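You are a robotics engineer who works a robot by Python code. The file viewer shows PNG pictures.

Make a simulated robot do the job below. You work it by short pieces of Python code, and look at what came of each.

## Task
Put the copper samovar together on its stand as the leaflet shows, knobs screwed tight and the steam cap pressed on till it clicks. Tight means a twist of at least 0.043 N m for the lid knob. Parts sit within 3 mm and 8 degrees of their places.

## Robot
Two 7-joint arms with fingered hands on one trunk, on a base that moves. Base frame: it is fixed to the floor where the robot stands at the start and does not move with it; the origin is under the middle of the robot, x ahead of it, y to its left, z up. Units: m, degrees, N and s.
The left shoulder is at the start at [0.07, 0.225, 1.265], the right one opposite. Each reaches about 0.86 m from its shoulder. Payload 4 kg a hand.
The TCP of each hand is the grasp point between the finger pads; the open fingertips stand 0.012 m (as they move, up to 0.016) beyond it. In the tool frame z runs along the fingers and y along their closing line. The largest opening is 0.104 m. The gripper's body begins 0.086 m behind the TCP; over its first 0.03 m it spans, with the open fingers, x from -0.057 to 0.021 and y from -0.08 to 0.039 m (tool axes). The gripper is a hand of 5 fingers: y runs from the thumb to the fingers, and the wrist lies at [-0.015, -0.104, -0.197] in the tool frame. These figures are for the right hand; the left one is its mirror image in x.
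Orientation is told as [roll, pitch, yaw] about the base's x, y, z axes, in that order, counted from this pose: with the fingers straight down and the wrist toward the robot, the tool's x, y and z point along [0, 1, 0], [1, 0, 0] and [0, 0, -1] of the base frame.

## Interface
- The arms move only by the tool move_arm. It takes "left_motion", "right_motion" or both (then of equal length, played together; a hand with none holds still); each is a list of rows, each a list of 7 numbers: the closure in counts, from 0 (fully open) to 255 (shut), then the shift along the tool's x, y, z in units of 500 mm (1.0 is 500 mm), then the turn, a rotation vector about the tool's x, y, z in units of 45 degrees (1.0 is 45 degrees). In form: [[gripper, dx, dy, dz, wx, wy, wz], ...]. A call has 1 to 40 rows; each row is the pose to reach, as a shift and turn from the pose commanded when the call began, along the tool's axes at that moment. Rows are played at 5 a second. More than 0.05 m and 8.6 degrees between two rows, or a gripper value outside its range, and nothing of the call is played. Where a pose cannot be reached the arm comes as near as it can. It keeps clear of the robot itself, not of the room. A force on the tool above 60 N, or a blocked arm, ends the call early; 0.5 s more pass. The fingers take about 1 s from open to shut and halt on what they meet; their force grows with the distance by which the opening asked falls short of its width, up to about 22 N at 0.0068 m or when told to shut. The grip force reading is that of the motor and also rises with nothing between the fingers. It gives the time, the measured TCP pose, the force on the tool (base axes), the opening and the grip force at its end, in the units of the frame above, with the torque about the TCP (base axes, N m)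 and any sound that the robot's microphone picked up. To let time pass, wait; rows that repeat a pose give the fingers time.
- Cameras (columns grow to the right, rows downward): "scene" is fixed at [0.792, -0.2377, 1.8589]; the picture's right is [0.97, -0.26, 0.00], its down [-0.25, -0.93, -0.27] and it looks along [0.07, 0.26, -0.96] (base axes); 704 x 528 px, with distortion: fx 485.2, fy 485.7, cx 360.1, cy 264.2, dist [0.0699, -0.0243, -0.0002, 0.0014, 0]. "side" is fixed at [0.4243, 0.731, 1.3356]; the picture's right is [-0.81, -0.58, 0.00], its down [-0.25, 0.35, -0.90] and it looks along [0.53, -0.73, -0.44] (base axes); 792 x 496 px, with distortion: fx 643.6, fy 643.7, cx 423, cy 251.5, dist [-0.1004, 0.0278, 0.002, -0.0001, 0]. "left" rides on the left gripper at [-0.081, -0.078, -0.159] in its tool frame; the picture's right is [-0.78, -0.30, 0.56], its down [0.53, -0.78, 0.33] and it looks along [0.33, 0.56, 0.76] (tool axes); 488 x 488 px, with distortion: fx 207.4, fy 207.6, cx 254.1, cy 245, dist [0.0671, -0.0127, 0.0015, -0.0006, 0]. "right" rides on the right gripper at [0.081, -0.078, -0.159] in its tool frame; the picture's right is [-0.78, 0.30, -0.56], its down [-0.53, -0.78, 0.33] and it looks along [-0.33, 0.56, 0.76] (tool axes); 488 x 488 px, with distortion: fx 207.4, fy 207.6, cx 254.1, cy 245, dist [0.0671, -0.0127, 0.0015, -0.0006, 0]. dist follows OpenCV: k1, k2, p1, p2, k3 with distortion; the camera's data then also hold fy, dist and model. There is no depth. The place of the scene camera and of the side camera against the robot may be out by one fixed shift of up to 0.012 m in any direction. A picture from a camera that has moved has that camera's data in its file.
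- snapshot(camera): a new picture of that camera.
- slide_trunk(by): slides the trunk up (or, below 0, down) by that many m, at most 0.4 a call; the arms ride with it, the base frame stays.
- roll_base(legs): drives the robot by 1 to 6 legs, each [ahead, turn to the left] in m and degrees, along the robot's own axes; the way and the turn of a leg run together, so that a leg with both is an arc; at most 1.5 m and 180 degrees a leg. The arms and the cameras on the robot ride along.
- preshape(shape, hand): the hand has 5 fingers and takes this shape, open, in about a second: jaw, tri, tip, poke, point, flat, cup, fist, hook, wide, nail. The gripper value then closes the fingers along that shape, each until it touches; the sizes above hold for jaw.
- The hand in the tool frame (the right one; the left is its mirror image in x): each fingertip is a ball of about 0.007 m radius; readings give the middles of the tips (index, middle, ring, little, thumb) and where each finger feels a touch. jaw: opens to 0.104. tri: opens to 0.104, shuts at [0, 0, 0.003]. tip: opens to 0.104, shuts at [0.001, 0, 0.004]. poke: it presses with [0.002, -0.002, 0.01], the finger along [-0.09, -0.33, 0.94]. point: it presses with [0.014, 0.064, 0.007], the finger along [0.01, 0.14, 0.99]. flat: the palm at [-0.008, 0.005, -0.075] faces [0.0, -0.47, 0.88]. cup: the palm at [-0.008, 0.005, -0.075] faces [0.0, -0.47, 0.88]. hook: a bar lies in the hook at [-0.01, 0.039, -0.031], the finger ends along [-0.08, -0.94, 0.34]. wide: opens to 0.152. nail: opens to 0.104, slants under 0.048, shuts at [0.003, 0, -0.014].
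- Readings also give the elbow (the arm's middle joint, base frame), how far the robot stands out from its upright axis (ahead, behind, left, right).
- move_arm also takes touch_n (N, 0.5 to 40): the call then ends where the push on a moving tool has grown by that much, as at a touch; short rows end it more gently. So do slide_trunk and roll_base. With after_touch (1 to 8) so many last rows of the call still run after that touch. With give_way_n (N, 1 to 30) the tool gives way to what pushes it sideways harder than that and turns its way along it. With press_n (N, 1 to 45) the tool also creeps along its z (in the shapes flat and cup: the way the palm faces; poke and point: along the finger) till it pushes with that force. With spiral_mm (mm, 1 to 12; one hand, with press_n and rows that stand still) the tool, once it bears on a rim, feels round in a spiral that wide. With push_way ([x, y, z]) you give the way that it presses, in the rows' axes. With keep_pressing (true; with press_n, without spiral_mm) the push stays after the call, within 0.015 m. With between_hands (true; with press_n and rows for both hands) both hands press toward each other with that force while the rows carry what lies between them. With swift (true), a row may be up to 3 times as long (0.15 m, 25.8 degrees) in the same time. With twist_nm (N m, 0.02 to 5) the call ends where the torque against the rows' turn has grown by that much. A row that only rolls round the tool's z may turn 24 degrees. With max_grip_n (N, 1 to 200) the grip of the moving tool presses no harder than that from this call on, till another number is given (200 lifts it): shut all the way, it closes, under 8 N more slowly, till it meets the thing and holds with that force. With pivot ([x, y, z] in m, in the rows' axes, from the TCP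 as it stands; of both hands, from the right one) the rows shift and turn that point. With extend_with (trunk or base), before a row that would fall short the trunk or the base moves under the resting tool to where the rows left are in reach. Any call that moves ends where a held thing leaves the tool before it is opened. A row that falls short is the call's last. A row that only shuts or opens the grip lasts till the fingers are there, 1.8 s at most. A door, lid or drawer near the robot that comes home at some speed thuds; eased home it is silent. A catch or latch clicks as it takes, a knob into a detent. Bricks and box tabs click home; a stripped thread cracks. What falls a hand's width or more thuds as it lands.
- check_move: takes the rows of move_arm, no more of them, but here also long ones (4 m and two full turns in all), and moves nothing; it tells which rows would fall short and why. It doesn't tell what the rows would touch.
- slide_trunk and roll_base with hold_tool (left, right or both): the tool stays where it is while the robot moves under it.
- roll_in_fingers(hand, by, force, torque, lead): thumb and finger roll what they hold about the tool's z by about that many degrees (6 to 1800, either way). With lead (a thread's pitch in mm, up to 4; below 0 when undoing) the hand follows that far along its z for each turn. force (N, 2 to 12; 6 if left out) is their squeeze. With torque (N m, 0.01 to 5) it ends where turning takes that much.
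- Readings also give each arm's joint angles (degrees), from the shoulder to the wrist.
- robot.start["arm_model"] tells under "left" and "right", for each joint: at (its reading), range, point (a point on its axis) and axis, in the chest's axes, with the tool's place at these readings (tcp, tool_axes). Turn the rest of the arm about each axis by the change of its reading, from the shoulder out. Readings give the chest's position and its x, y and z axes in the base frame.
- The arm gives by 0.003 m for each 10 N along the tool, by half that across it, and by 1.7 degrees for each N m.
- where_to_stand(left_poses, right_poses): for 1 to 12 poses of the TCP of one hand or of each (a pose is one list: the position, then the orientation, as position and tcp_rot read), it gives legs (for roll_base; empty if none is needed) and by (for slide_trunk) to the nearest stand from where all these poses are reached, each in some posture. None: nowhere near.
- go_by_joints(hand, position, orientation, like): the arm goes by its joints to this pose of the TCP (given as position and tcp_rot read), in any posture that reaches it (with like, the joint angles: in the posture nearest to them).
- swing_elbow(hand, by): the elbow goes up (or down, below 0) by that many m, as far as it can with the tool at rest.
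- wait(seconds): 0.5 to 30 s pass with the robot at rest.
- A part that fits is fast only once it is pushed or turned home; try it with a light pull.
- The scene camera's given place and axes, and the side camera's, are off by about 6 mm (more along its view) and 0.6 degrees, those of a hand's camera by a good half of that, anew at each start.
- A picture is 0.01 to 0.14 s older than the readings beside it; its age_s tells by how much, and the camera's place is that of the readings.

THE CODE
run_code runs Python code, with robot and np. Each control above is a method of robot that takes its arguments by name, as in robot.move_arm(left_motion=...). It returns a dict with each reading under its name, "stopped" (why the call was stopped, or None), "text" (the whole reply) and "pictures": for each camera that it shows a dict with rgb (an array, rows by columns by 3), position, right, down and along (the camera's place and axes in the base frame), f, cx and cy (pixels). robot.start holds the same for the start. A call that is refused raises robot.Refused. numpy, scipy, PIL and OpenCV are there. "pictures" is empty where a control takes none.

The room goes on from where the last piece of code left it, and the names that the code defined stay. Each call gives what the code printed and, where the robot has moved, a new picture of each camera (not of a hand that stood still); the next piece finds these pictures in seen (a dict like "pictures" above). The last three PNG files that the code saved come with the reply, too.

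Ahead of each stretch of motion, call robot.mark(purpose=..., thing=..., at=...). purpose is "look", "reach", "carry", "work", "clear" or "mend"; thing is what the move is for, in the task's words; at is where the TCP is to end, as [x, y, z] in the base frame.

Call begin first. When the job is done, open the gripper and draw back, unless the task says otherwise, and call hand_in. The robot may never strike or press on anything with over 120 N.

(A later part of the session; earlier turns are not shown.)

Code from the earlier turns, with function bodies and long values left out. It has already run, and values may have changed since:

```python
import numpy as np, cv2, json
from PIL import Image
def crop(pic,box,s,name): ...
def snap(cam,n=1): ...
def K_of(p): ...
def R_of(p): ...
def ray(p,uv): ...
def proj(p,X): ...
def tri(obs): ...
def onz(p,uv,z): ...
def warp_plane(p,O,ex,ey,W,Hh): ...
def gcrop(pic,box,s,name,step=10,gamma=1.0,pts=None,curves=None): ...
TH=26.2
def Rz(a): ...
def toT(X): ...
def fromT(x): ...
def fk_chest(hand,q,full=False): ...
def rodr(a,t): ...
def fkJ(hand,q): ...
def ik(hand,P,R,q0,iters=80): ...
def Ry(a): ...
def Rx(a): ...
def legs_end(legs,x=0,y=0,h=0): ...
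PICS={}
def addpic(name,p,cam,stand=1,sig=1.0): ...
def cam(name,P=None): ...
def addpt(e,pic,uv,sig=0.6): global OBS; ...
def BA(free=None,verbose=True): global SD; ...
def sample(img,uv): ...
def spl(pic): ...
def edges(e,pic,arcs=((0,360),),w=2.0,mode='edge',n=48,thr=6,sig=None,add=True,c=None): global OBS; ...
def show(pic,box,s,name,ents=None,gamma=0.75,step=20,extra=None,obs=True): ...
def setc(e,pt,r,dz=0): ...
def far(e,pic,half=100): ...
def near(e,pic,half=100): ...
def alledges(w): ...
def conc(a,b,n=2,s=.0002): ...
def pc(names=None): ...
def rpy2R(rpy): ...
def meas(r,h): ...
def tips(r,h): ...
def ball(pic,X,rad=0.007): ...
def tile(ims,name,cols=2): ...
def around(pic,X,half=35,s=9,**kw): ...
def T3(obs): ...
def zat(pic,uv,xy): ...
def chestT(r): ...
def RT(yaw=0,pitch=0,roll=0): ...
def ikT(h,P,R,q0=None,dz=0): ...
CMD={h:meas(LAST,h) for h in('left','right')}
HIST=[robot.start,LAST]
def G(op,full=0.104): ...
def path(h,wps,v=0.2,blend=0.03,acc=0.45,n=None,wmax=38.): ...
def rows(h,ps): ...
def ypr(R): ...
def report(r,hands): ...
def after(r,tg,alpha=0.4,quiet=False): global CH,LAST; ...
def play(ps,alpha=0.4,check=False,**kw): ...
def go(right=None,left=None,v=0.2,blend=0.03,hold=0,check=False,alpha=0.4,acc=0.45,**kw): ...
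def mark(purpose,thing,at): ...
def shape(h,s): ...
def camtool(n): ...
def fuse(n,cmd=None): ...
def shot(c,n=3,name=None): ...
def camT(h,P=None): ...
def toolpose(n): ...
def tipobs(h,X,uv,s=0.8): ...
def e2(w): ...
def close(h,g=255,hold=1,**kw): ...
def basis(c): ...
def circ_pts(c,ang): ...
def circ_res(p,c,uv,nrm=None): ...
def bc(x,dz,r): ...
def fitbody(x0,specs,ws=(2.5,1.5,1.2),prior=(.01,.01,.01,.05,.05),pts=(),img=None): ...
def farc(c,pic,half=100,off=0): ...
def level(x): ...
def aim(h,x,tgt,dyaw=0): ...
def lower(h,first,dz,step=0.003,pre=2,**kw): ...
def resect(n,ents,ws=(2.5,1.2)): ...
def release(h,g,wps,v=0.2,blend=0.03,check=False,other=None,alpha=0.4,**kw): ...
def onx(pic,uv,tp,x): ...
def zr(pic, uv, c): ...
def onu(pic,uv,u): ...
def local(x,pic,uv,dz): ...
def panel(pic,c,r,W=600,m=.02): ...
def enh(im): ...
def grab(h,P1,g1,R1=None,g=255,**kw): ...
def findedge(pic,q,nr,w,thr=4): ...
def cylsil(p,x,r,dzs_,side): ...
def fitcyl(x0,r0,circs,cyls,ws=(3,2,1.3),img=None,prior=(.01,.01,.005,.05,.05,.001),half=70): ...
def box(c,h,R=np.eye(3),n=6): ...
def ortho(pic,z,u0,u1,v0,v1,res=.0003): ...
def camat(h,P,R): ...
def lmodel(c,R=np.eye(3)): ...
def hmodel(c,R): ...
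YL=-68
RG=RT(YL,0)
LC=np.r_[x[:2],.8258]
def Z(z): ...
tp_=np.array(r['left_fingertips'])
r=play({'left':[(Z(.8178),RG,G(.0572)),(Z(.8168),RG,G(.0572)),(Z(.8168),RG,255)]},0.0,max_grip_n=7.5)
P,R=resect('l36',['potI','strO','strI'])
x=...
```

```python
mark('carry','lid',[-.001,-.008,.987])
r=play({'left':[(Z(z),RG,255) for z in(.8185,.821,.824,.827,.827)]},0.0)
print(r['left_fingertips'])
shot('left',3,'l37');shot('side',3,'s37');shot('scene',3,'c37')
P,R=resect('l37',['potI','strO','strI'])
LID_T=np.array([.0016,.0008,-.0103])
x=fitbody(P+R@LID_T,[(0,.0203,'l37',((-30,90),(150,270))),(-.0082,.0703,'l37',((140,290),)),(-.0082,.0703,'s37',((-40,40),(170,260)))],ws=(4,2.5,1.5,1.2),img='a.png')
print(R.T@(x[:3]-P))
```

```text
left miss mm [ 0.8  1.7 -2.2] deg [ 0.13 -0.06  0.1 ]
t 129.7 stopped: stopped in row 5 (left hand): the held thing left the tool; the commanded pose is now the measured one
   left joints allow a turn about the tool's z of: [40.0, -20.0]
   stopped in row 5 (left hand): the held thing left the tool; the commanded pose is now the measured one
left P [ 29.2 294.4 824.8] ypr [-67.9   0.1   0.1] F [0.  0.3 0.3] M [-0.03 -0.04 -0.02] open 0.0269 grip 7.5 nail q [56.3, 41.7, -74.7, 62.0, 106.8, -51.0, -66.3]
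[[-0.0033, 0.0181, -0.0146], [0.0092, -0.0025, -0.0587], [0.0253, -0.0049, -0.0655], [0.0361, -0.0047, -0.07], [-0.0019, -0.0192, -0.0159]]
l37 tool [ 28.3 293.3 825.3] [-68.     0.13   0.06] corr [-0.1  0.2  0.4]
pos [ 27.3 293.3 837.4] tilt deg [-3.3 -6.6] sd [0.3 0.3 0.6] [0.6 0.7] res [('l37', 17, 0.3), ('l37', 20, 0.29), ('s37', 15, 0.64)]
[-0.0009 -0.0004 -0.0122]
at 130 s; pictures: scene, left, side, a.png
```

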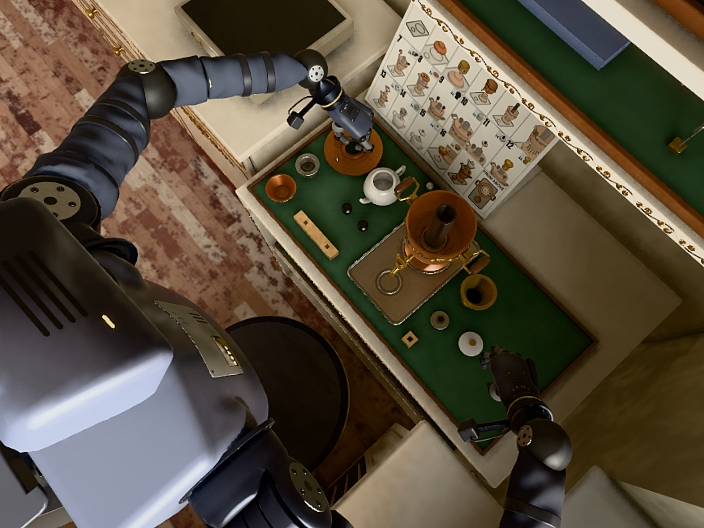

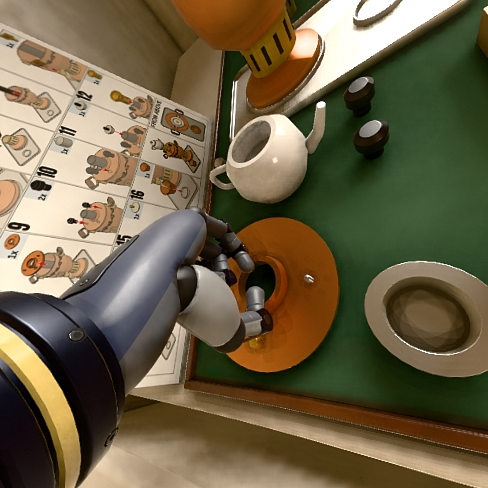

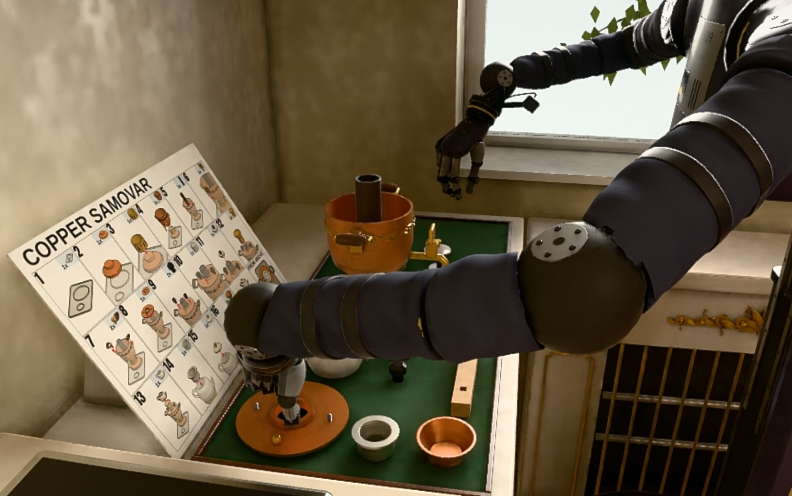

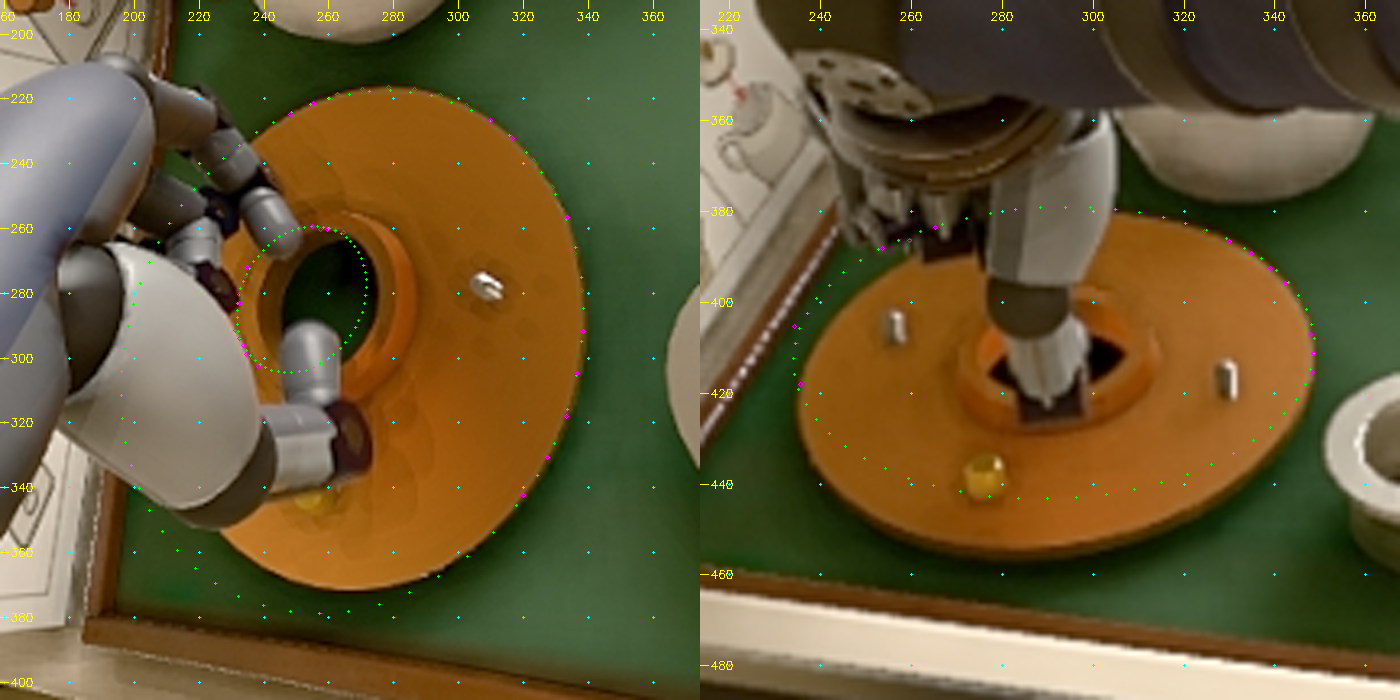

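```python
for i,r_ in enumerate(HIST):
    for h in('right','left'):
        if r_.get(h+'_touch') and r_[h+'_gripper_force']>5:
            P,R=meas(r_,h);tp_=r_[h+'_fingertips'];tc=r_[h+'_touch']
            d=[None if t is None else ((np.array(t)-np.array(p))*1e3).round(1).tolist() for t,p in zip(tc,tp_)]
            print(i,r_['t'],h[0],r_[h+'_shape'],(P*1e3).round().astype(int),ypr(R).round().astype(int),'F',np.round(Rz(-TH)@r_[h+'_force'],1),'M',np.round(Rz(-TH)@r_[h+'_torque'],2),'op',r_[h+'_opening'],'g',r_[h+'_gripper_force'],'z',[round(t[2]*1e3,1) for t,c in zip(tp_,tc) if c is not None],[x for x in d if x])
ims=[np.array(Image.fromarray(np.clip(PICS[n]['rgb'],0,255).astype(np.uint8)).resize((700,700),Image.LANCZOS)) for n in('r8','r9','r10','r11')]
tile(ims,'a.png')
```

```text
5 12.1 r tri [-141 -322  844] [0 0 0] F [0.5 0.6 1.8] M [-0.01 -0.09 -0.03] op 0.0506 g 21.7 z [3.7, 4.2, 3.1] [[-1.3, -5.5, 0.4], [-0.6, -1.2, 7.9], [-1.0, 6.1, -0.1]]
6 15.8 r tri [  1  -5 864] [0 0 0] F [ 0.1  0.2 -3.4] M [-0.    0.01 -0.04] op 0.0433 g 21.8 z [4.6, 2.7, 3.0] [[-1.7, -3.7, -0.6], [0.7, -4.1, 1.0], [-0.3, 4.9, 0.3]]
7 17.5 r tri [  2  -4 848] [ 0 -1 -4] F [-0.   0.2  0.1] M [ 0.    0.01 -0.03] op 0.0433 g 21.8 z [4.6, 2.7, 3.1] [[-1.6, -3.9, -0.8], [0.9, -4.2, 2.0], [-1.2, 3.8, 0.5]]
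9 23.7 r tri [-162 -209  834] [0 0 0] F [ 0.6  1.2 -1.1] M [-0.01 -0.    0.02] op 0.0603 g 22.0 z [4.1, 3.7, 3.6] [[-0.6, -5.4, 0.1], [1.6, -6.2, 0.5], [0.2, 5.2, -0.3]]
10 26.5 r tri [ -3  -7 885] [0 0 0] F [ 0.7  0.9 -0.9] M [0.01 0.04 0.02] op 0.0532 g 21.9 z [3.9, 3.9, 2.1] [[0.8, -3.5, -0.4], [1.5, -3.9, -0.6], [0.6, 5.4, 0.6]]
11 28.6 r tri [  2  -7 864] [0 0 0] F [ 0.6 -0.3  0.7] M [-0.03  0.   -0.02] op 0.0536 g 22.0 z [3.9, 3.9, 3.5] [[-1.2, -4.0, 0.3], [0.2, -3.8, -0.3], [0.6, 3.6, -0.5]]
16 38.6 r tri [ 112 -260  908] [30 26  0] F [1.1 1.3 0.4] M [ 0.21 -0.34  0.  ] op 0.0018 g 21.9 z [2.6, 4.0, 1.3] [[-1.3, -2.9, 2.4], [3.9, -3.1, 7.0], [-0.3, 3.0, -5.4]]
17 41.7 r tri [  90 -236  998] [30 27  0] F [ 0.2 -0.1 -7. ] M [ 0.25 -0.41 -0.01] op 0.002 g 22.3 z [2.6, 4.2, 2.2] [[-0.4, -3.6, 2.4], [4.3, -2.2, 6.9], [0.8, -1.2, -11.3]]
18 45.0 r tri [ 59  27 982] [30 28  1] F [ 0.8 -0.6 -7.4] M [ 0.19 -0.4   0.  ] op 0.0024 g 21.7 z [3.0, 3.2, 1.0] [[-0.3, -1.8, 1.4], [4.2, -1.8, 7.9], [1.3, 0.1, -10.7]]
19 47.7 r tri [ 58  28 965] [30 28  0] F [ 0.1  0.2 -3.6] M [ 0.17 -0.42  0.  ] op 0.0028 g 21.8 z [3.0, 3.2, 1.0] [[-0.3, -3.6, 1.6], [4.2, -3.1, 7.9], [0.3, -0.2, -10.1]]
21 54.3 r tri [  93 -139  943] [20  0  0] F [-0.1  0.  -0.8] M [-0.01  0.04  0.04] op 0.03 g 15.9 z [3.5, 4.3, 2.8] [[-2.5, -4.4, 0.2], [2.7, -4.2, -0.5], [-0.7, 4.0, 0.3]]
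22 57.8 r tri [  -1   -8 1084] [20  0  0] F [-0.7  0.7 -1.2] M [ 0.   -0.01  0.01] op 0.0272 g 21.6 z [3.5, 4.1, 2.8] [[-0.9, -4.8, 0.9], [2.6, -3.7, -0.2], [-3.0, 5.3, 0.7]]
23 59.0 r tri [  -2   -5 1037] [20 -1  0] F [-0.   0.4 -1.5] M [0.04 0.   0.01] op 0.0272 g 22.0 z [3.5, 4.1, 2.8] [[-1.1, -4.3, 0.1], [2.4, -4.2, -0.5], [-1.0, 5.8, -0.1]]
24 60.9 r tri [  -2   -5 1017] [20 -1  0] F [ 0.3 -0.8 -0.5] M [ 0.   -0.02  0.  ] op 0.0272 g 22.3 z [2.9, 4.3, 2.7] [[-1.7, -3.1, 0.9], [0.4, -4.0, -0.3], [0.3, 4.9, 0.0]]
28 68.8 r tip [-173 -130  848] [ 90   0 -20] F [-0.1  0.   0.2] M [-0.01 -0.    0.01] op 0.0251 g 7.7 z [4.1, 3.1] [[0.1, -5.0, -0.2], [-0.7, 5.9, 0.5]]
29 71.7 r tip [-102  -10  976] [ 90   0 -20] F [-0.2  1.2 -0.5] M [-0.03  0.03  0.01] op 0.0248 g 8.0 z [4.1, 3.1] [[0.1, -4.7, -0.3], [-0.9, 5.3, -0.2]]
30 74.2 r tip [-100  -11  950] [ 90   0 -20] F [0.3 0.2 2.3] M [ 0.01 -0.    0.01] op 0.0249 g 7.7 z [4.1, 3.1] [[-0.5, -4.8, 0.1], [-0.6, 4.5, -0.5]]
31 74.9 r tip [-101   -6  949] [ 90   0 -20] F [-0.7 -1.3  1.7] M [ 0.01 -0.03 -0.02] op 0.0249 g 7.9 z [3.8, 3.6] [[-0.9, -4.5, 0.2], [-0.7, 5.3, -1.2]]
36 86.1 r tri [-144  142  842] [ 0 12  0] F [ 0.   1.7 -0.6] M [-0.01  0.05  0.01] op 0.0142 g 22.5 z [3.5, 2.9, 2.4] [[-0.8, -3.4, 0.3], [-0.5, -3.8, -0.1], [0.5, 4.8, -0.3]]
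37 90.2 r tri [  -2  101 1008] [90 12  0] F [-0.5  0.4 -0.8] M [-0.02  0.01  0.03] op 0.014 g 22.4 z [3.5, 2.9, 1.9] [[-1.3, -4.7, -0.5], [0.9, -4.7, 0.5], [-0.4, 4.4, -0.7]]
38 92.8 r tri [ -4 101 978] [90 12  0] F [-0.1  1.5  0.9] M [0.02 0.01 0.  ] op 0.0133 g 22.0 z [3.5, 3.2, 1.9] [[-0.7, -3.4, -1.0], [0.3, -3.2, -0.5], [-0.2, 4.1, 0.3]]
39 93.7 r tri [ -4 100 978] [90 12  0] F [-0.8  0.6  1. ] M [0.03 0.04 0.02] op 0.013 g 22.0 z [5.2, 3.2, 1.9] [[0.8, -2.8, -1.4], [0.8, -4.2, -0.8], [-0.9, 4.4, 0.1]]
42 100.2 l tri [-145  218  844] [ 0 12  0] F [-2.1 -0.9  0.4] M [-0.03  0.03  0.  ] op 0.0111 g 22.2 z [4.4, 4.4, 2.1] [[0.3, -5.0, -1.3], [0.0, -5.0, -2.6], [0.0, 5.6, 0.7]]
43 105.0 l tri [   1 -114 1005] [-90  12   0] F [ 0.1 -0.  -0.3] M [0.02 0.   0.  ] op 0.0106 g 22.7 z [3.2, 4.4, 2.1] [[-0.4, -4.1, -0.6], [0.7, -4.9, -0.8], [0.4, 7.0, 1.0]]
44 107.5 l tri [   0 -117  980] [-90  12   0] F [0.  1.2 0.2] M [ 0.03 -0.01 -0.06] op 0.0106 g 21.6 z [2.8, 4.1, 3.2] [[-1.4, -4.7, 0.1], [0.1, -4.3, -1.3], [-0.7, 5.0, 0.4]]
49 116.7 l tri [ 29 292 831] [-68   0   0] F [-0.8  1.8  4.2] M [0.05 0.02 0.03] op 0.0423 g 22.1 z [4.3, 2.6, 3.0] [[2.4, -2.8, 0.1], [-1.7, -4.1, 2.3], [0.5, 5.3, 0.1]]
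58 128.2 l nail [ 29 293 816] [-68   0   0] F [0.4 0.  2.1] M [ 0.01  0.03 -0.01] op 0.051 g 7.7 z [-11.7, -11.2] [[0.4, -5.8, 0.1], [0.3, 5.2, 3.3]]
at 130 s; pictures: a.png
```

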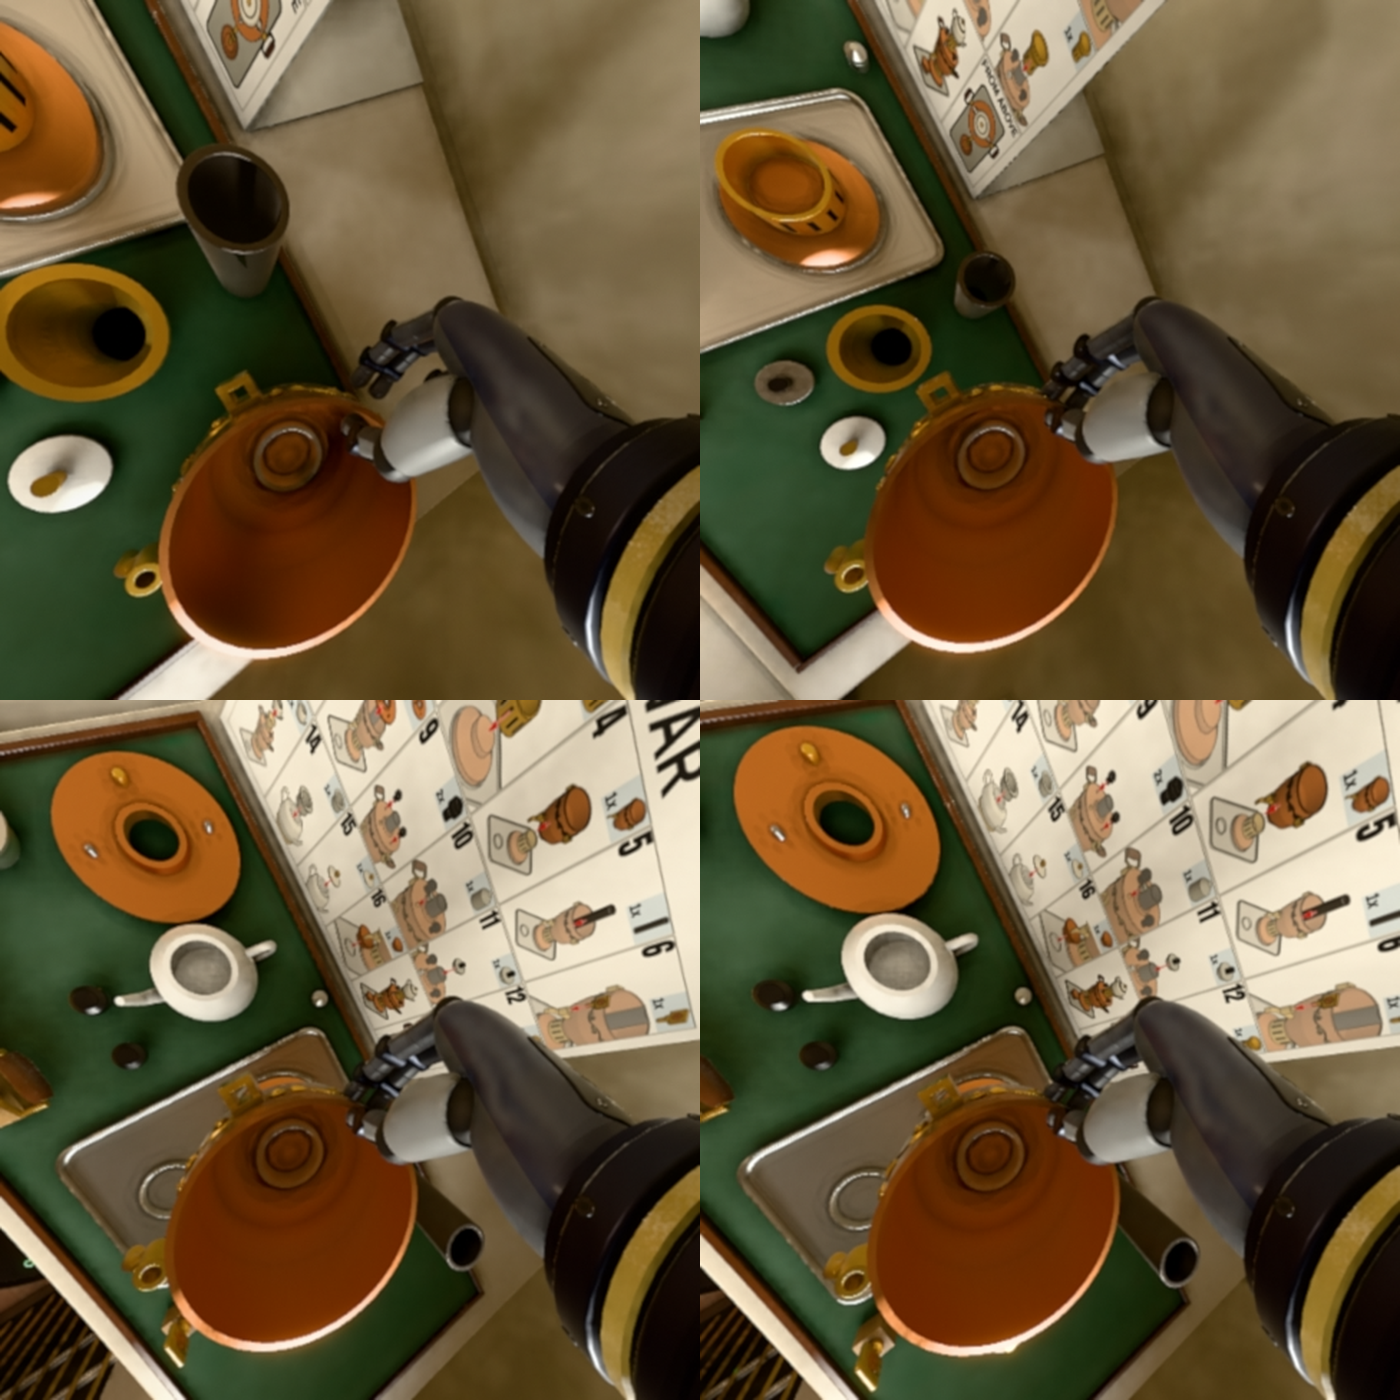

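```python
x=fitbody(LC,[(0,.0203,'l37',((150,250),)),(-.0082,.0703,'l37',((140,290),)),(-.0082,.0703,'s37',((-40,40),(170,260)))],ws=(2.5,1.5,1.2),prior=(.01,.01,.001,.003,.003))
LC=np.r_[x[:2],.8261]
P,R=toolpose('l37');CMD['left']=((P+CMD['left'][0])/2,R)
mark('mend','lid',[LC[0],LC[1],.830])
RG=RT(YL,-1.6)
ey=RT(YL)[:,1]
def Z(z): return np.array([LC[0],LC[1],z])-ey*.0010
r=play({'left':[(Z(.833),RG,G(.035)),(Z(.843),RG,G(.05))]},0.3)
shape('left','tri')
r=play({'left':[(Z(.841),RG,G(.061)),(Z(.838),RG,G(.061)),(Z(.836),RG,G(.061)),(Z(.835),RG,G(.061))]},0.3)
print(r['left_fingertips'])
r=play({'left':[(Z(z),RG,G(.061)) for z in(.833,.831,.829,.827,.825)]},touch_n=4)
print(r['left_fingertips'])
shot('left',3,'l38');shot('side',3,'s38')
P,R=resect('l38',['potI','strO','strI'])
print(R.T@(LC-P))
def tipsW(r,P,R,h='left'):
    print('tips world z',[round((P+R@np.array(t))[2]*1e3,1) for t in r[h+'_fingertips']],'d',[None if t is None else ((np.array(t)-np.array(p))*1e3).round(1).tolist() for t,p in zip(r.get(h+'_touch',[]),r[h+'_fingertips'])])
tipsW(r,P,R)
tile([around('l38',LC,50,9,gamma=0.7),around('s38',LC+[0,0,.01],45,10,gamma=0.6)],'a.png')
```

```text
pos [ 29.7 291.4 825.4] tilt deg [-0.1  0. ] sd [0.2 0.3 0.4] [0.2 0.2] res [('l37', 14, 0.08), ('l37', 20, 0.14), ('s37', 22, 0.09)]
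left miss mm [-0.7 -0.7  0.7] deg [ 0.15  0.17 -0.  ]
t 131.0 stopped: None
   left joints allow a turn about the tool's z of: [50.0, -30.0]
left P [ 28.6 291.6 843.7] ypr [-68.   -1.4  -0.1] F [-0.   0.4 -0.5] M [ 0.04 -0.02  0.02] open 0.0505 grip 0.0 nail q [56.8, 43.1, -73.5, 64.3, 107.5, -51.9, -65.6]
left tri 0.0989 [[-0.0083, 0.0568, 0.0032], [0.0085, 0.0547, 0.0037], [0.0244, -0.007, -0.0563], [0.036, -0.0081, -0.0607], [-0.0006, -0.0588, 0.002]]
left miss mm [ 0.8 -1.4  0.3] deg [ 0.15  0.17 -0.  ]
t 133.2 stopped: None
   left joints allow a turn about the tool's z of: [50.0, -30.0]
left P [ 30.1 290.9 835.3] ypr [-68.   -1.4  -0.1] F [ 0.7 -0.2  0.2] M [ 0.01 -0.02 -0.06] open 0.0604 grip 0.0 tri q [56.0, 42.2, -73.2, 62.7, 107.7, -51.6, -66.9]
[[-0.0082, 0.0384, 0.0036], [0.0092, 0.0365, 0.0044], [0.0244, -0.007, -0.0563], [0.0359, -0.0084, -0.0622], [-0.0002, -0.0343, 0.0029]]
left miss mm [ 0.6 -0.6  7.1] deg [-0.06 -0.13  0.  ]
t 134.6 stopped: stopped in row 4 (left hand): the force on the tool changed by as much as was asked; the commanded pose now lies on the row's line, as far along as the tool got
   left_touch: [-, -, -, -, [-0.0038, -0.0431, 0.0119]]
   left joints allow a turn about the tool's z of: [50.0, -30.0]
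   stopped in row 4 (left hand): the force on the tool changed by as much as was asked; the commanded pose now lies on the row's line, as far along as the tool got
left P [ 29.8 291.7 832.1] ypr [-68.   -1.7   0.1] F [-0.3 -0.3  1.4] M [-0.   -0.01  0.01] open 0.0626 grip 0.2 tri q [55.4, 42.1, -72.7, 62.5, 107.8, -51.3, -67.6]
[[-0.0088, 0.0378, 0.0037], [0.0092, 0.0365, 0.0044], [0.0251, -0.0071, -0.0551], [0.0359, -0.0084, -0.0622], [0.0001, -0.0395, 0.0031]]
l38 tool [ 29.5 291.3 831.9] [-68.09  -1.76   0.12] corr [ 0.3  0.6 -0.3]
[ 0.0002 -0.0001  0.0058]
tips world z [np.float64(829.4), np.float64(828.6), np.float64(886.8), np.float64(893.9), np.float64(827.6)] d [None, None, None, None, [-3.9, -3.6, 8.8]]
at 135 s; pictures: scene, left, side, a.png
```

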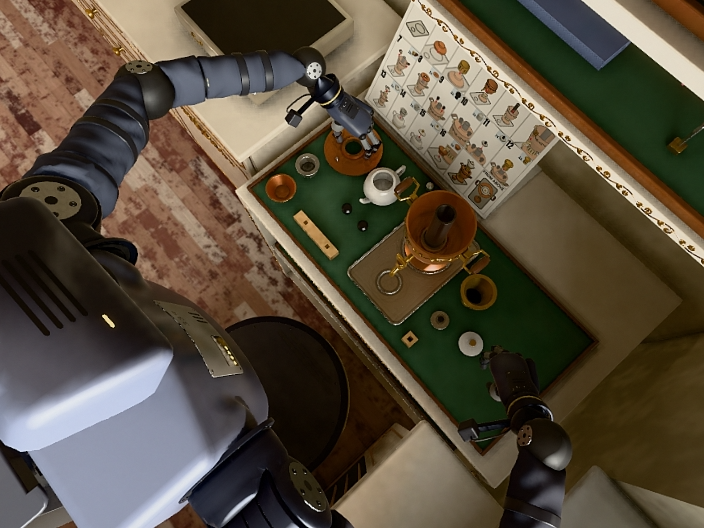

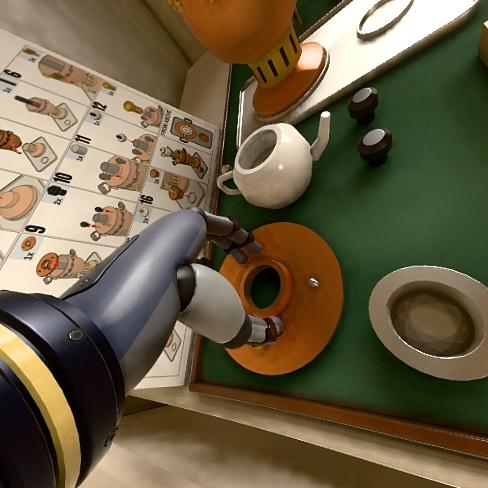

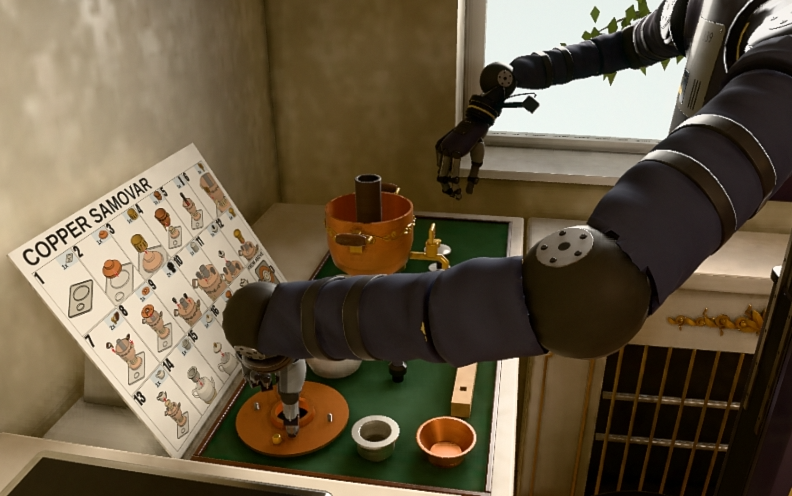

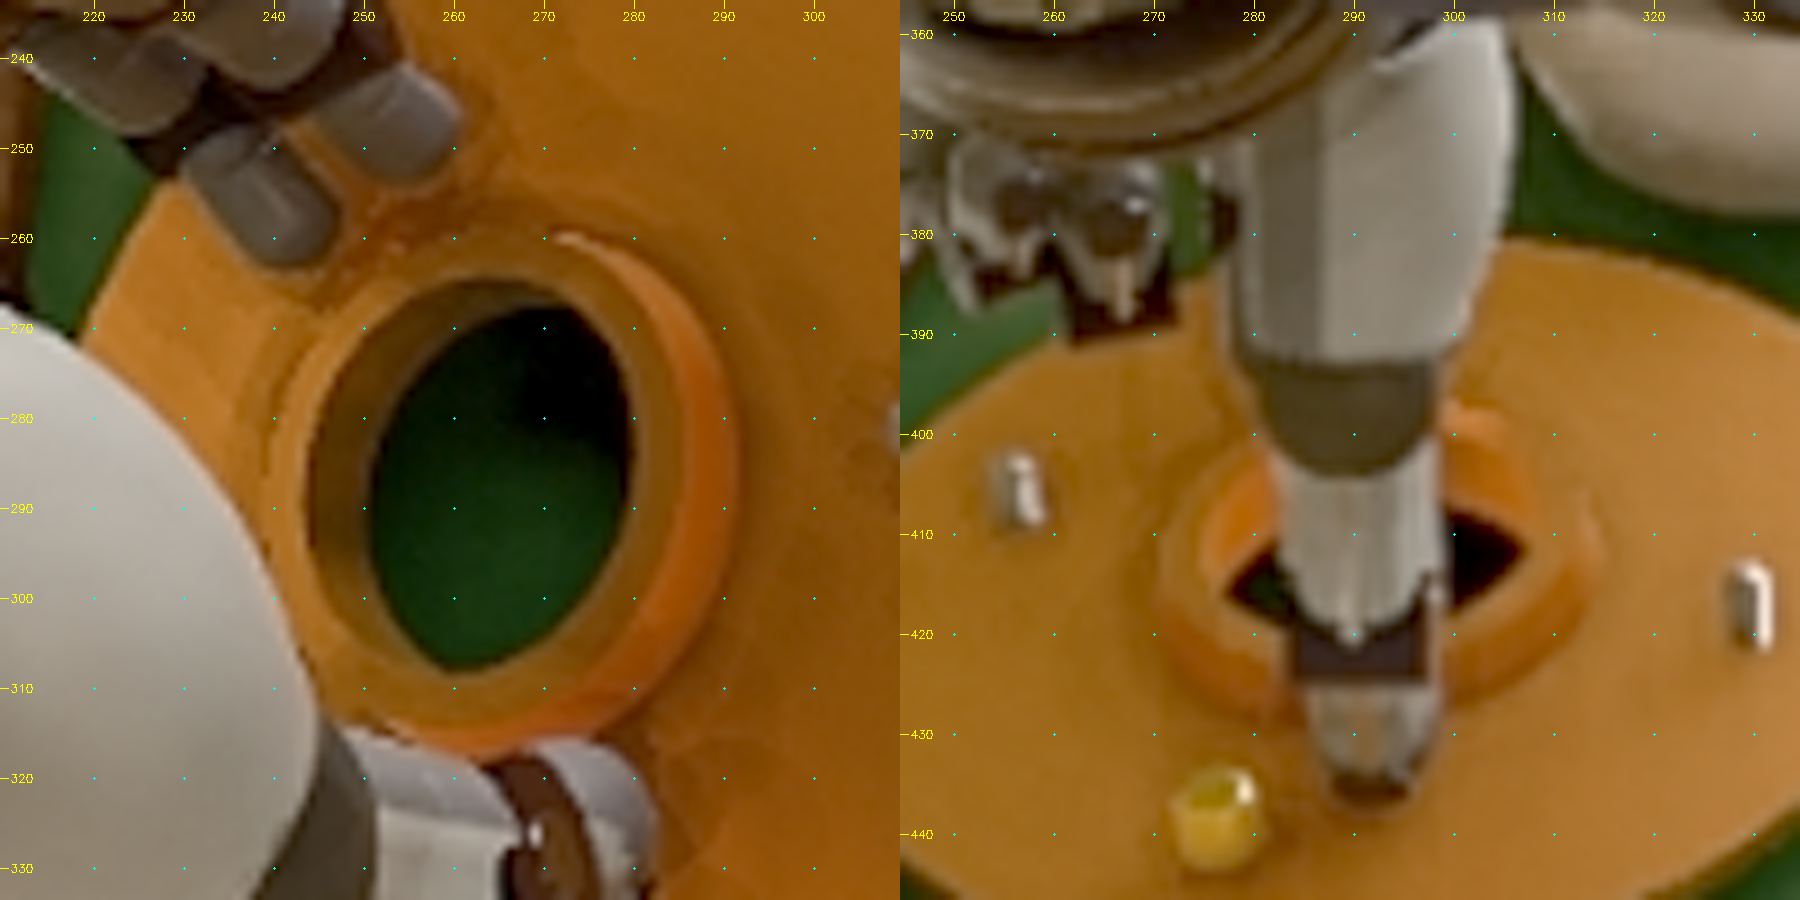

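```python
P,R=toolpose('l38');CMD['left']=((P+CMD['left'][0])/2,R)
RG=RT(YL,0.3)
r=play({'left':[(Z(.8295),RG,G(.061)),(Z(.8280),RG,G(.061)),(Z(.8280),RG,255)]},0.0,max_grip_n=12)
def diag(r,h='left'):
    tp_=np.array(r[h+'_fingertips']);P,R=meas(r,h)
    mf=r.get(h+'_mean force');print('   z',round(P[2]*1e3,1),'meanF',None if mf is None else np.round(Rz(-TH)@np.array(mf),2),'tips y',(tp_[[0,1,4],1]*1e3).round(1),'z',(tp_[[0,1,4],2]*1e3).round(1),'d',[None if t is None else ((np.array(t)-np.array(p))*1e3).round(1).tolist() for t,p in zip(r.get(h+'_touch',[]),r[h+'_fingertips'])])
diag(r)
```

```text
left miss mm [ 0.4 -0.2  2. ] deg [-0.09 -0.04  0.1 ]
t 136.3 stopped: None
   left_touch: [[-0.0123, 0.0309, 0.0106], -, -, -, -]
   left joints allow a turn about the tool's z of: [40.0, -30.0]
left P [ 29.7 292.1 830. ] ypr [-67.9   0.2  -0. ] F [ 0.6 -0.5  2.8] M [-0.13 -0.01  0.  ] open 0.0486 grip 0.5 tri q [56.3, 41.7, -73.9, 62.5, 105.9, -51.6, -65.4]
   z 830.0 meanF None tips y [ 31.2  29.9 -33.7] z [3.9 3.5 4. ] d [[-3.8, -0.3, 6.7], None, None, None, None]
at 136 s; pictures: scene, left, side
```

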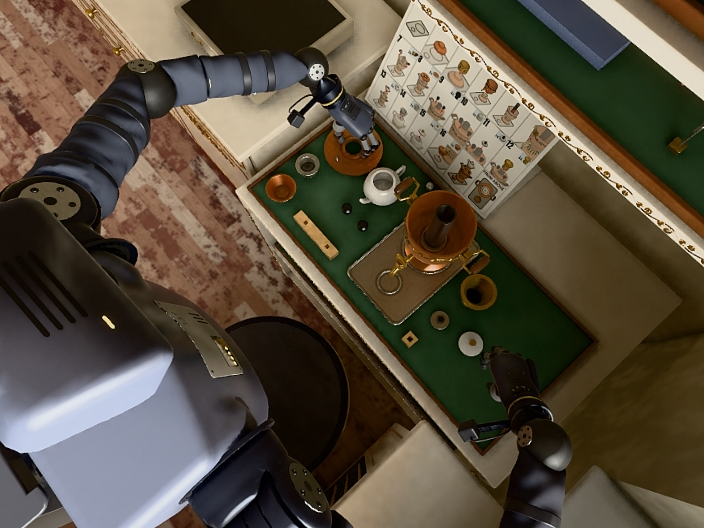

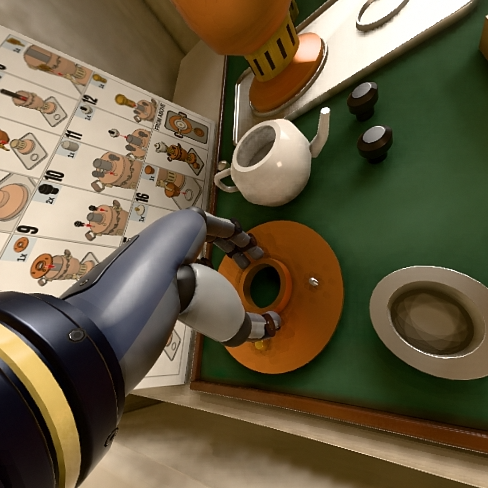

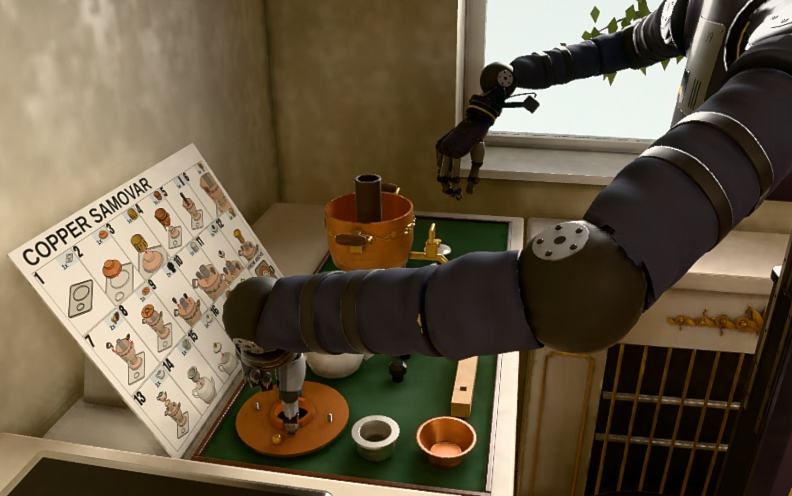

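```python
def quietplay(ps,alpha=0.0,**kw):
    a={h+'_motion':rows(h,p) for h,p in ps.items()}
    r=robot.move_arm(**a,**kw);after(r,{h:p[-1] for h,p in ps.items()},alpha,quiet=True)
    if r['stopped']: print('STOP',r['stopped'])
    return r
mark('work','lid',Z(.836))
gap0=None
for z in(.8295,.8315,.8335,.8360):
    r=quietplay({'left':[(Z(z),RG,255)]*3})
    print(r['t'],'cmd',z,'op',r['left_opening'],'g',r['left_gripper_force']);diag(r)
    tp_=np.array(r['left_fingertips']);gap=tp_[:2,1].mean()-tp_[4,1]
    if gap0 is None: gap0=gap
    if r['stopped'] or gap<gap0-.0018: break
shot('left',3,'l39');shot('side',3,'s39')
P,R=resect('l39',['potI','strO','strI'])
tipsW(r,P,R)
x=fitbody(LC,[(0,.0203,'l39',((-30,90),(150,270))),(-.0082,.0703,'l39',((140,290),)),(-.0082,.0703,'s39',((-40,40),(170,260)))],ws=(3,2.5,1.5,1.2),img='a.png')
print(R.T@(x[:3]-P))
```

```text
137.4 cmd 0.8295 op 0.0447 g 11.8
   z 831.9 meanF [ 0.87 -0.61  1.63] tips y [ 29.3  28.2 -31.4] z [3.8 3.1 2.9] d [[2.0, -4.0, 1.5], [-3.3, -3.8, 2.7], None, None, [0.4, 5.7, 0.8]]
138.1 cmd 0.8315 op 0.0439 g 12.0
   z 831.4 meanF [ 0.66 -1.02  0.11] tips y [ 29.3  28.2 -31.2] z [3.8 3.1 3.2] d [[2.5, -3.8, 1.1], [-3.4, -4.3, 1.3], None, None, [0.0, 5.4, 2.1]]
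138.8 cmd 0.8335 op 0.0391 g 9.5
   z 836.8 meanF [ 0.05 -0.74  1.91] tips y [ 23.8  26.  -26.2] z [2.6 3.4 1.9] d [[1.8, -0.7, 7.7], [-4.5, -2.3, 7.7], None, None, [4.1, -0.8, 8.1]]
l39 tool [ 28.3 292.3 836.2] [-68.04   0.38   0.11] corr [-0.3  0.3 -0.3]
tips world z [np.float64(833.5), np.float64(832.7), np.float64(901.1), np.float64(907.3), np.float64(834.5)] d [[1.8, -0.7, 7.7], [-4.5, -2.3, 7.7], None, None, [4.1, -0.8, 8.1]]
pos [ 27.8 293.1 826.4] tilt deg [-0.3 -0.6] sd [0.2 0.3 0.5] [0.3 0.5] res [('l39', 32, 0.33), ('l39', 20, 0.15), ('s39', 23, 0.16)]
[-0.0001 -0.0008  0.0098]
at 139 s; pictures: scene, left, side, a.png
```

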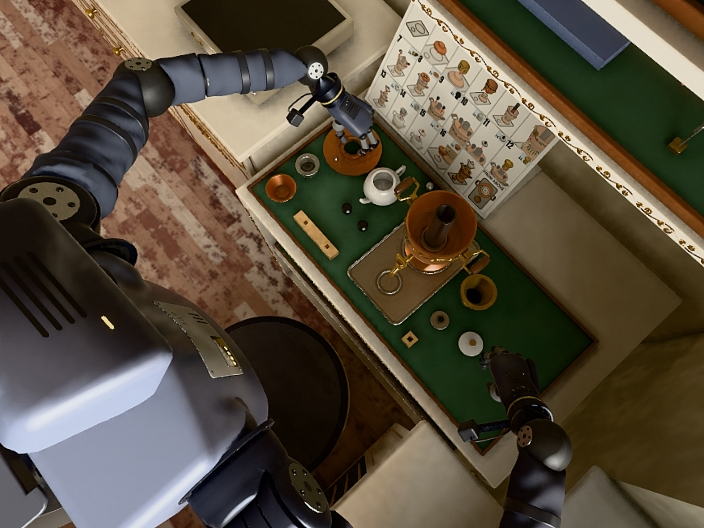

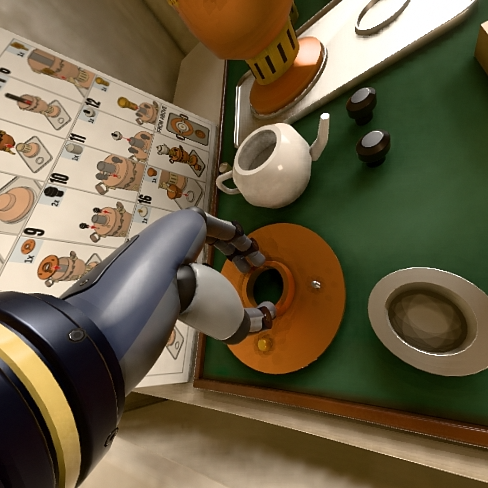

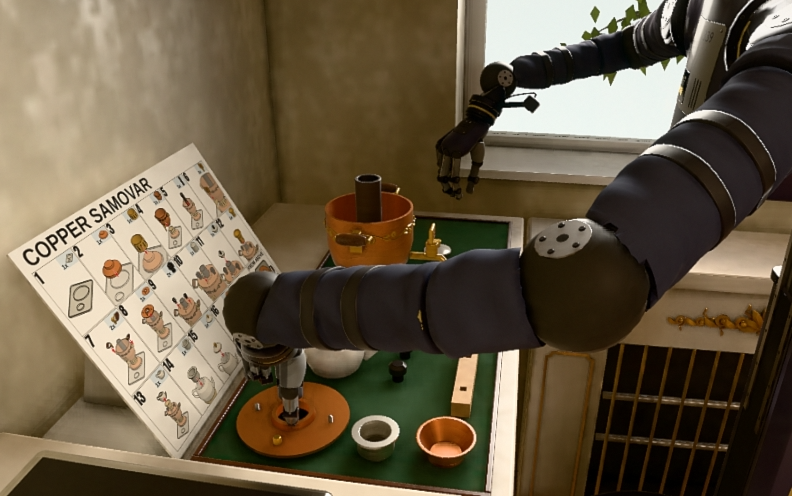

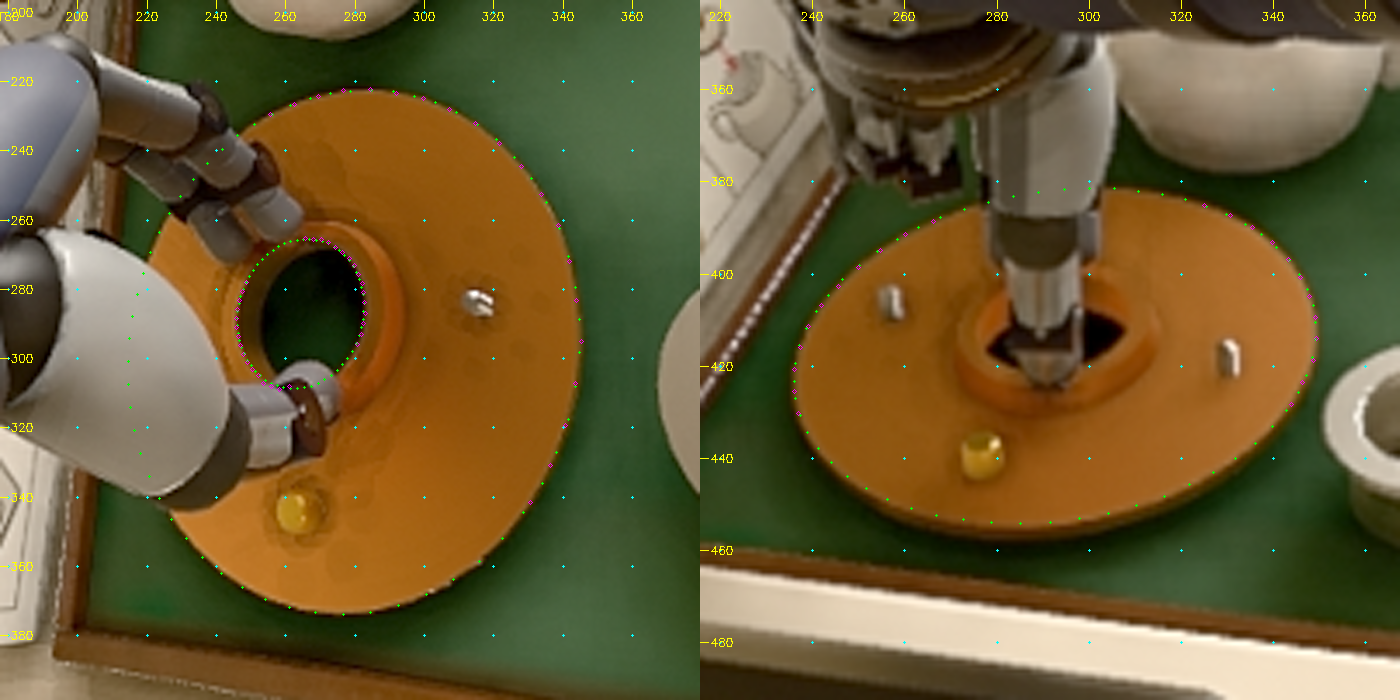

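```python
B=np.array([-.18,.18,.8285])
ims=[around('s26',B,55,8,gamma=0.8),around('c27' if 'c27' in PICS else 'c31',B,35,12.5,gamma=0.8)]
for n in PICS:
    if n[0]=='l' and int(n[1:])>=21:
        u,v=proj(cam(n),B);d=np.linalg.norm(cam(n)['position']-B)
        print(n,round(u),round(v),round(d,3),end=' | ')
tile(ims,'a.png')
```

```text
(pic, z, u0, u1, v0, v1, res=0.0003)
l21 345 181 0.327 | l22 345 181 0.327 | l23 346 181 0.327 | l24 320 301 0.215 | l25 662 500 0.441 | l26 646 493 0.423 | l27 545 94 0.265 | l28 567 56 0.245 | l29 565 56 0.247 | l30 557 77 0.254 | l31 554 72 0.255 | l32 568 44 0.244 | l33 566 46 0.243 | l34 570 46 0.242 | l35 576 33 0.241 | l36 574 27 0.237 | l37 568 43 0.244 | l38 566 56 0.248 | l39 560 62 0.25 |
at 139 s; pictures: a.png
```

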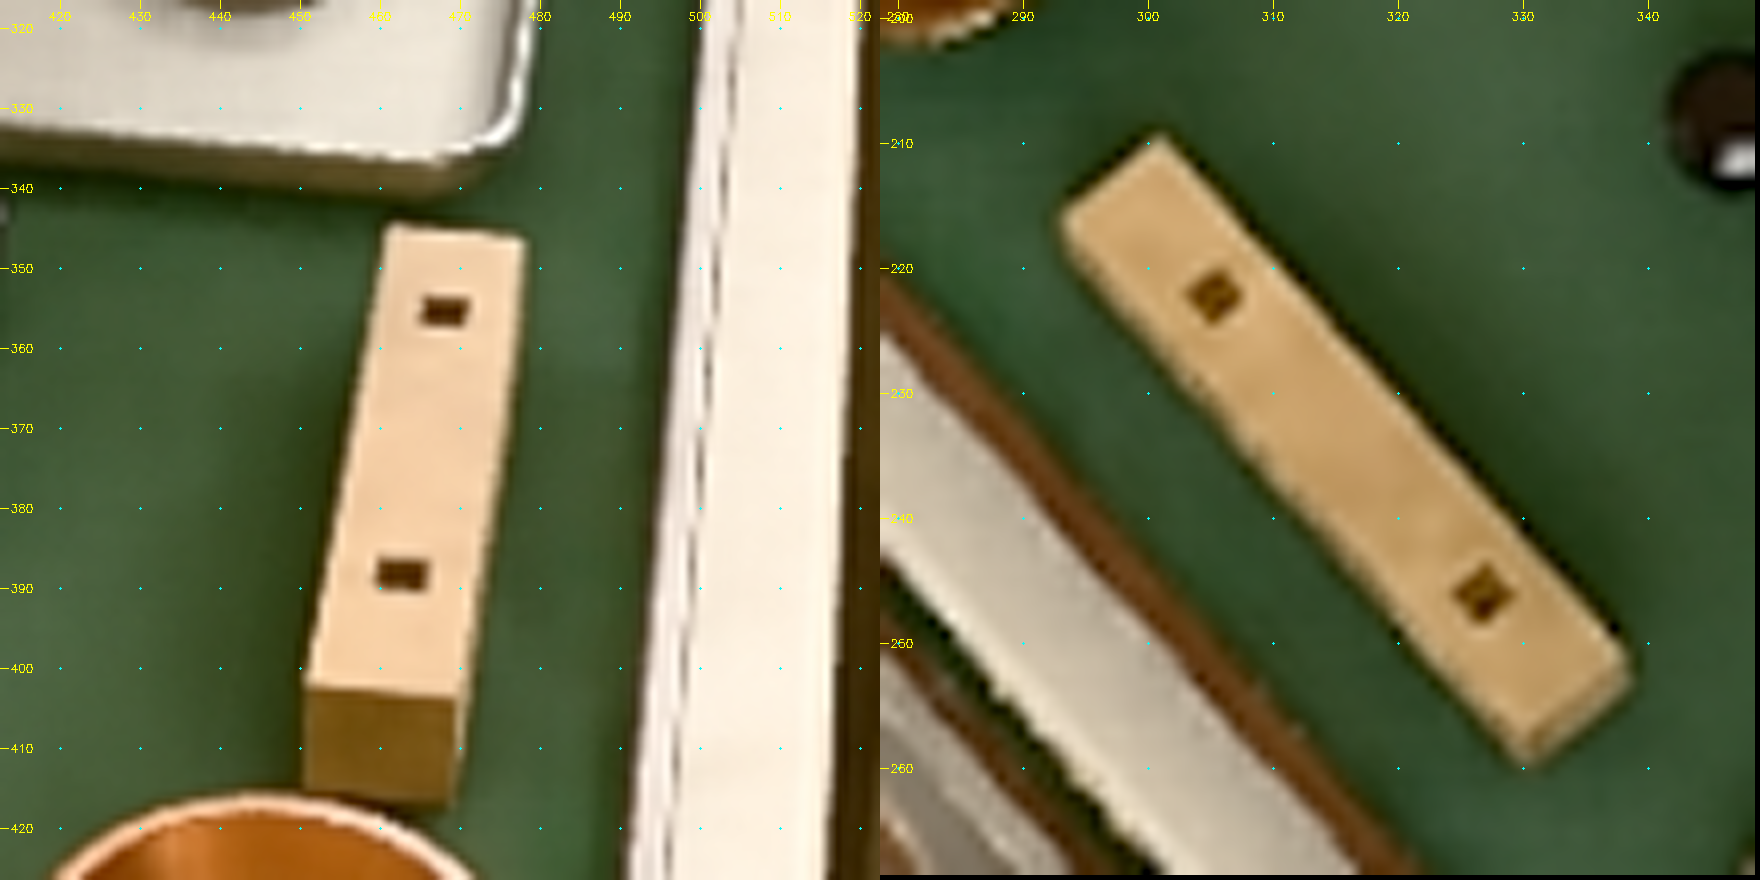

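```python
cn='c31'
K=[T3([('s26',a),(cn,b)]) for a,b in(((461,344.5),(338.3,251.2)),((478.2,346.3),(329.8,258)),((450.8,402.3),(301,209.3)),((469.7,403.8),(293,215.5)))]
for k in K: print(k)
BK=np.mean([k[0] for k in K],0);print(BK)
print(zat('s26',(450.3,415.5),K[2][0]),zat('s26',(468.7,417.3),K[3][0]))
for sgn,h in((1,'left'),(-1,'right')):
    for roll in(20,-20):
        R=RT(0,0,roll);print(h,roll,'wrist dir',(R@[0,0,-1]).round(2))
```

```text
(array([-0.1634,  0.1153,  0.8291]), [0.0003, 0.0003])
(array([-0.1881,  0.1155,  0.8289]), [0.0, 0.0])
(array([-0.1647,  0.2468,  0.8288]), [0.0004, 0.0004])
(array([-0.1884,  0.2466,  0.8295]), [0.0006, 0.0006])
[-0.1762  0.1811  0.8291]
[-0.165   0.2468  0.8075] [-0.1886  0.2466  0.8076]
left 20 wrist dir [ 0.   -0.34  0.94]
left -20 wrist dir [0.   0.34 0.94]
right 20 wrist dir [ 0.   -0.34  0.94]
right -20 wrist dir [0.   0.34 0.94]
at 139 s; pictures: none, as the robot has not moved
```

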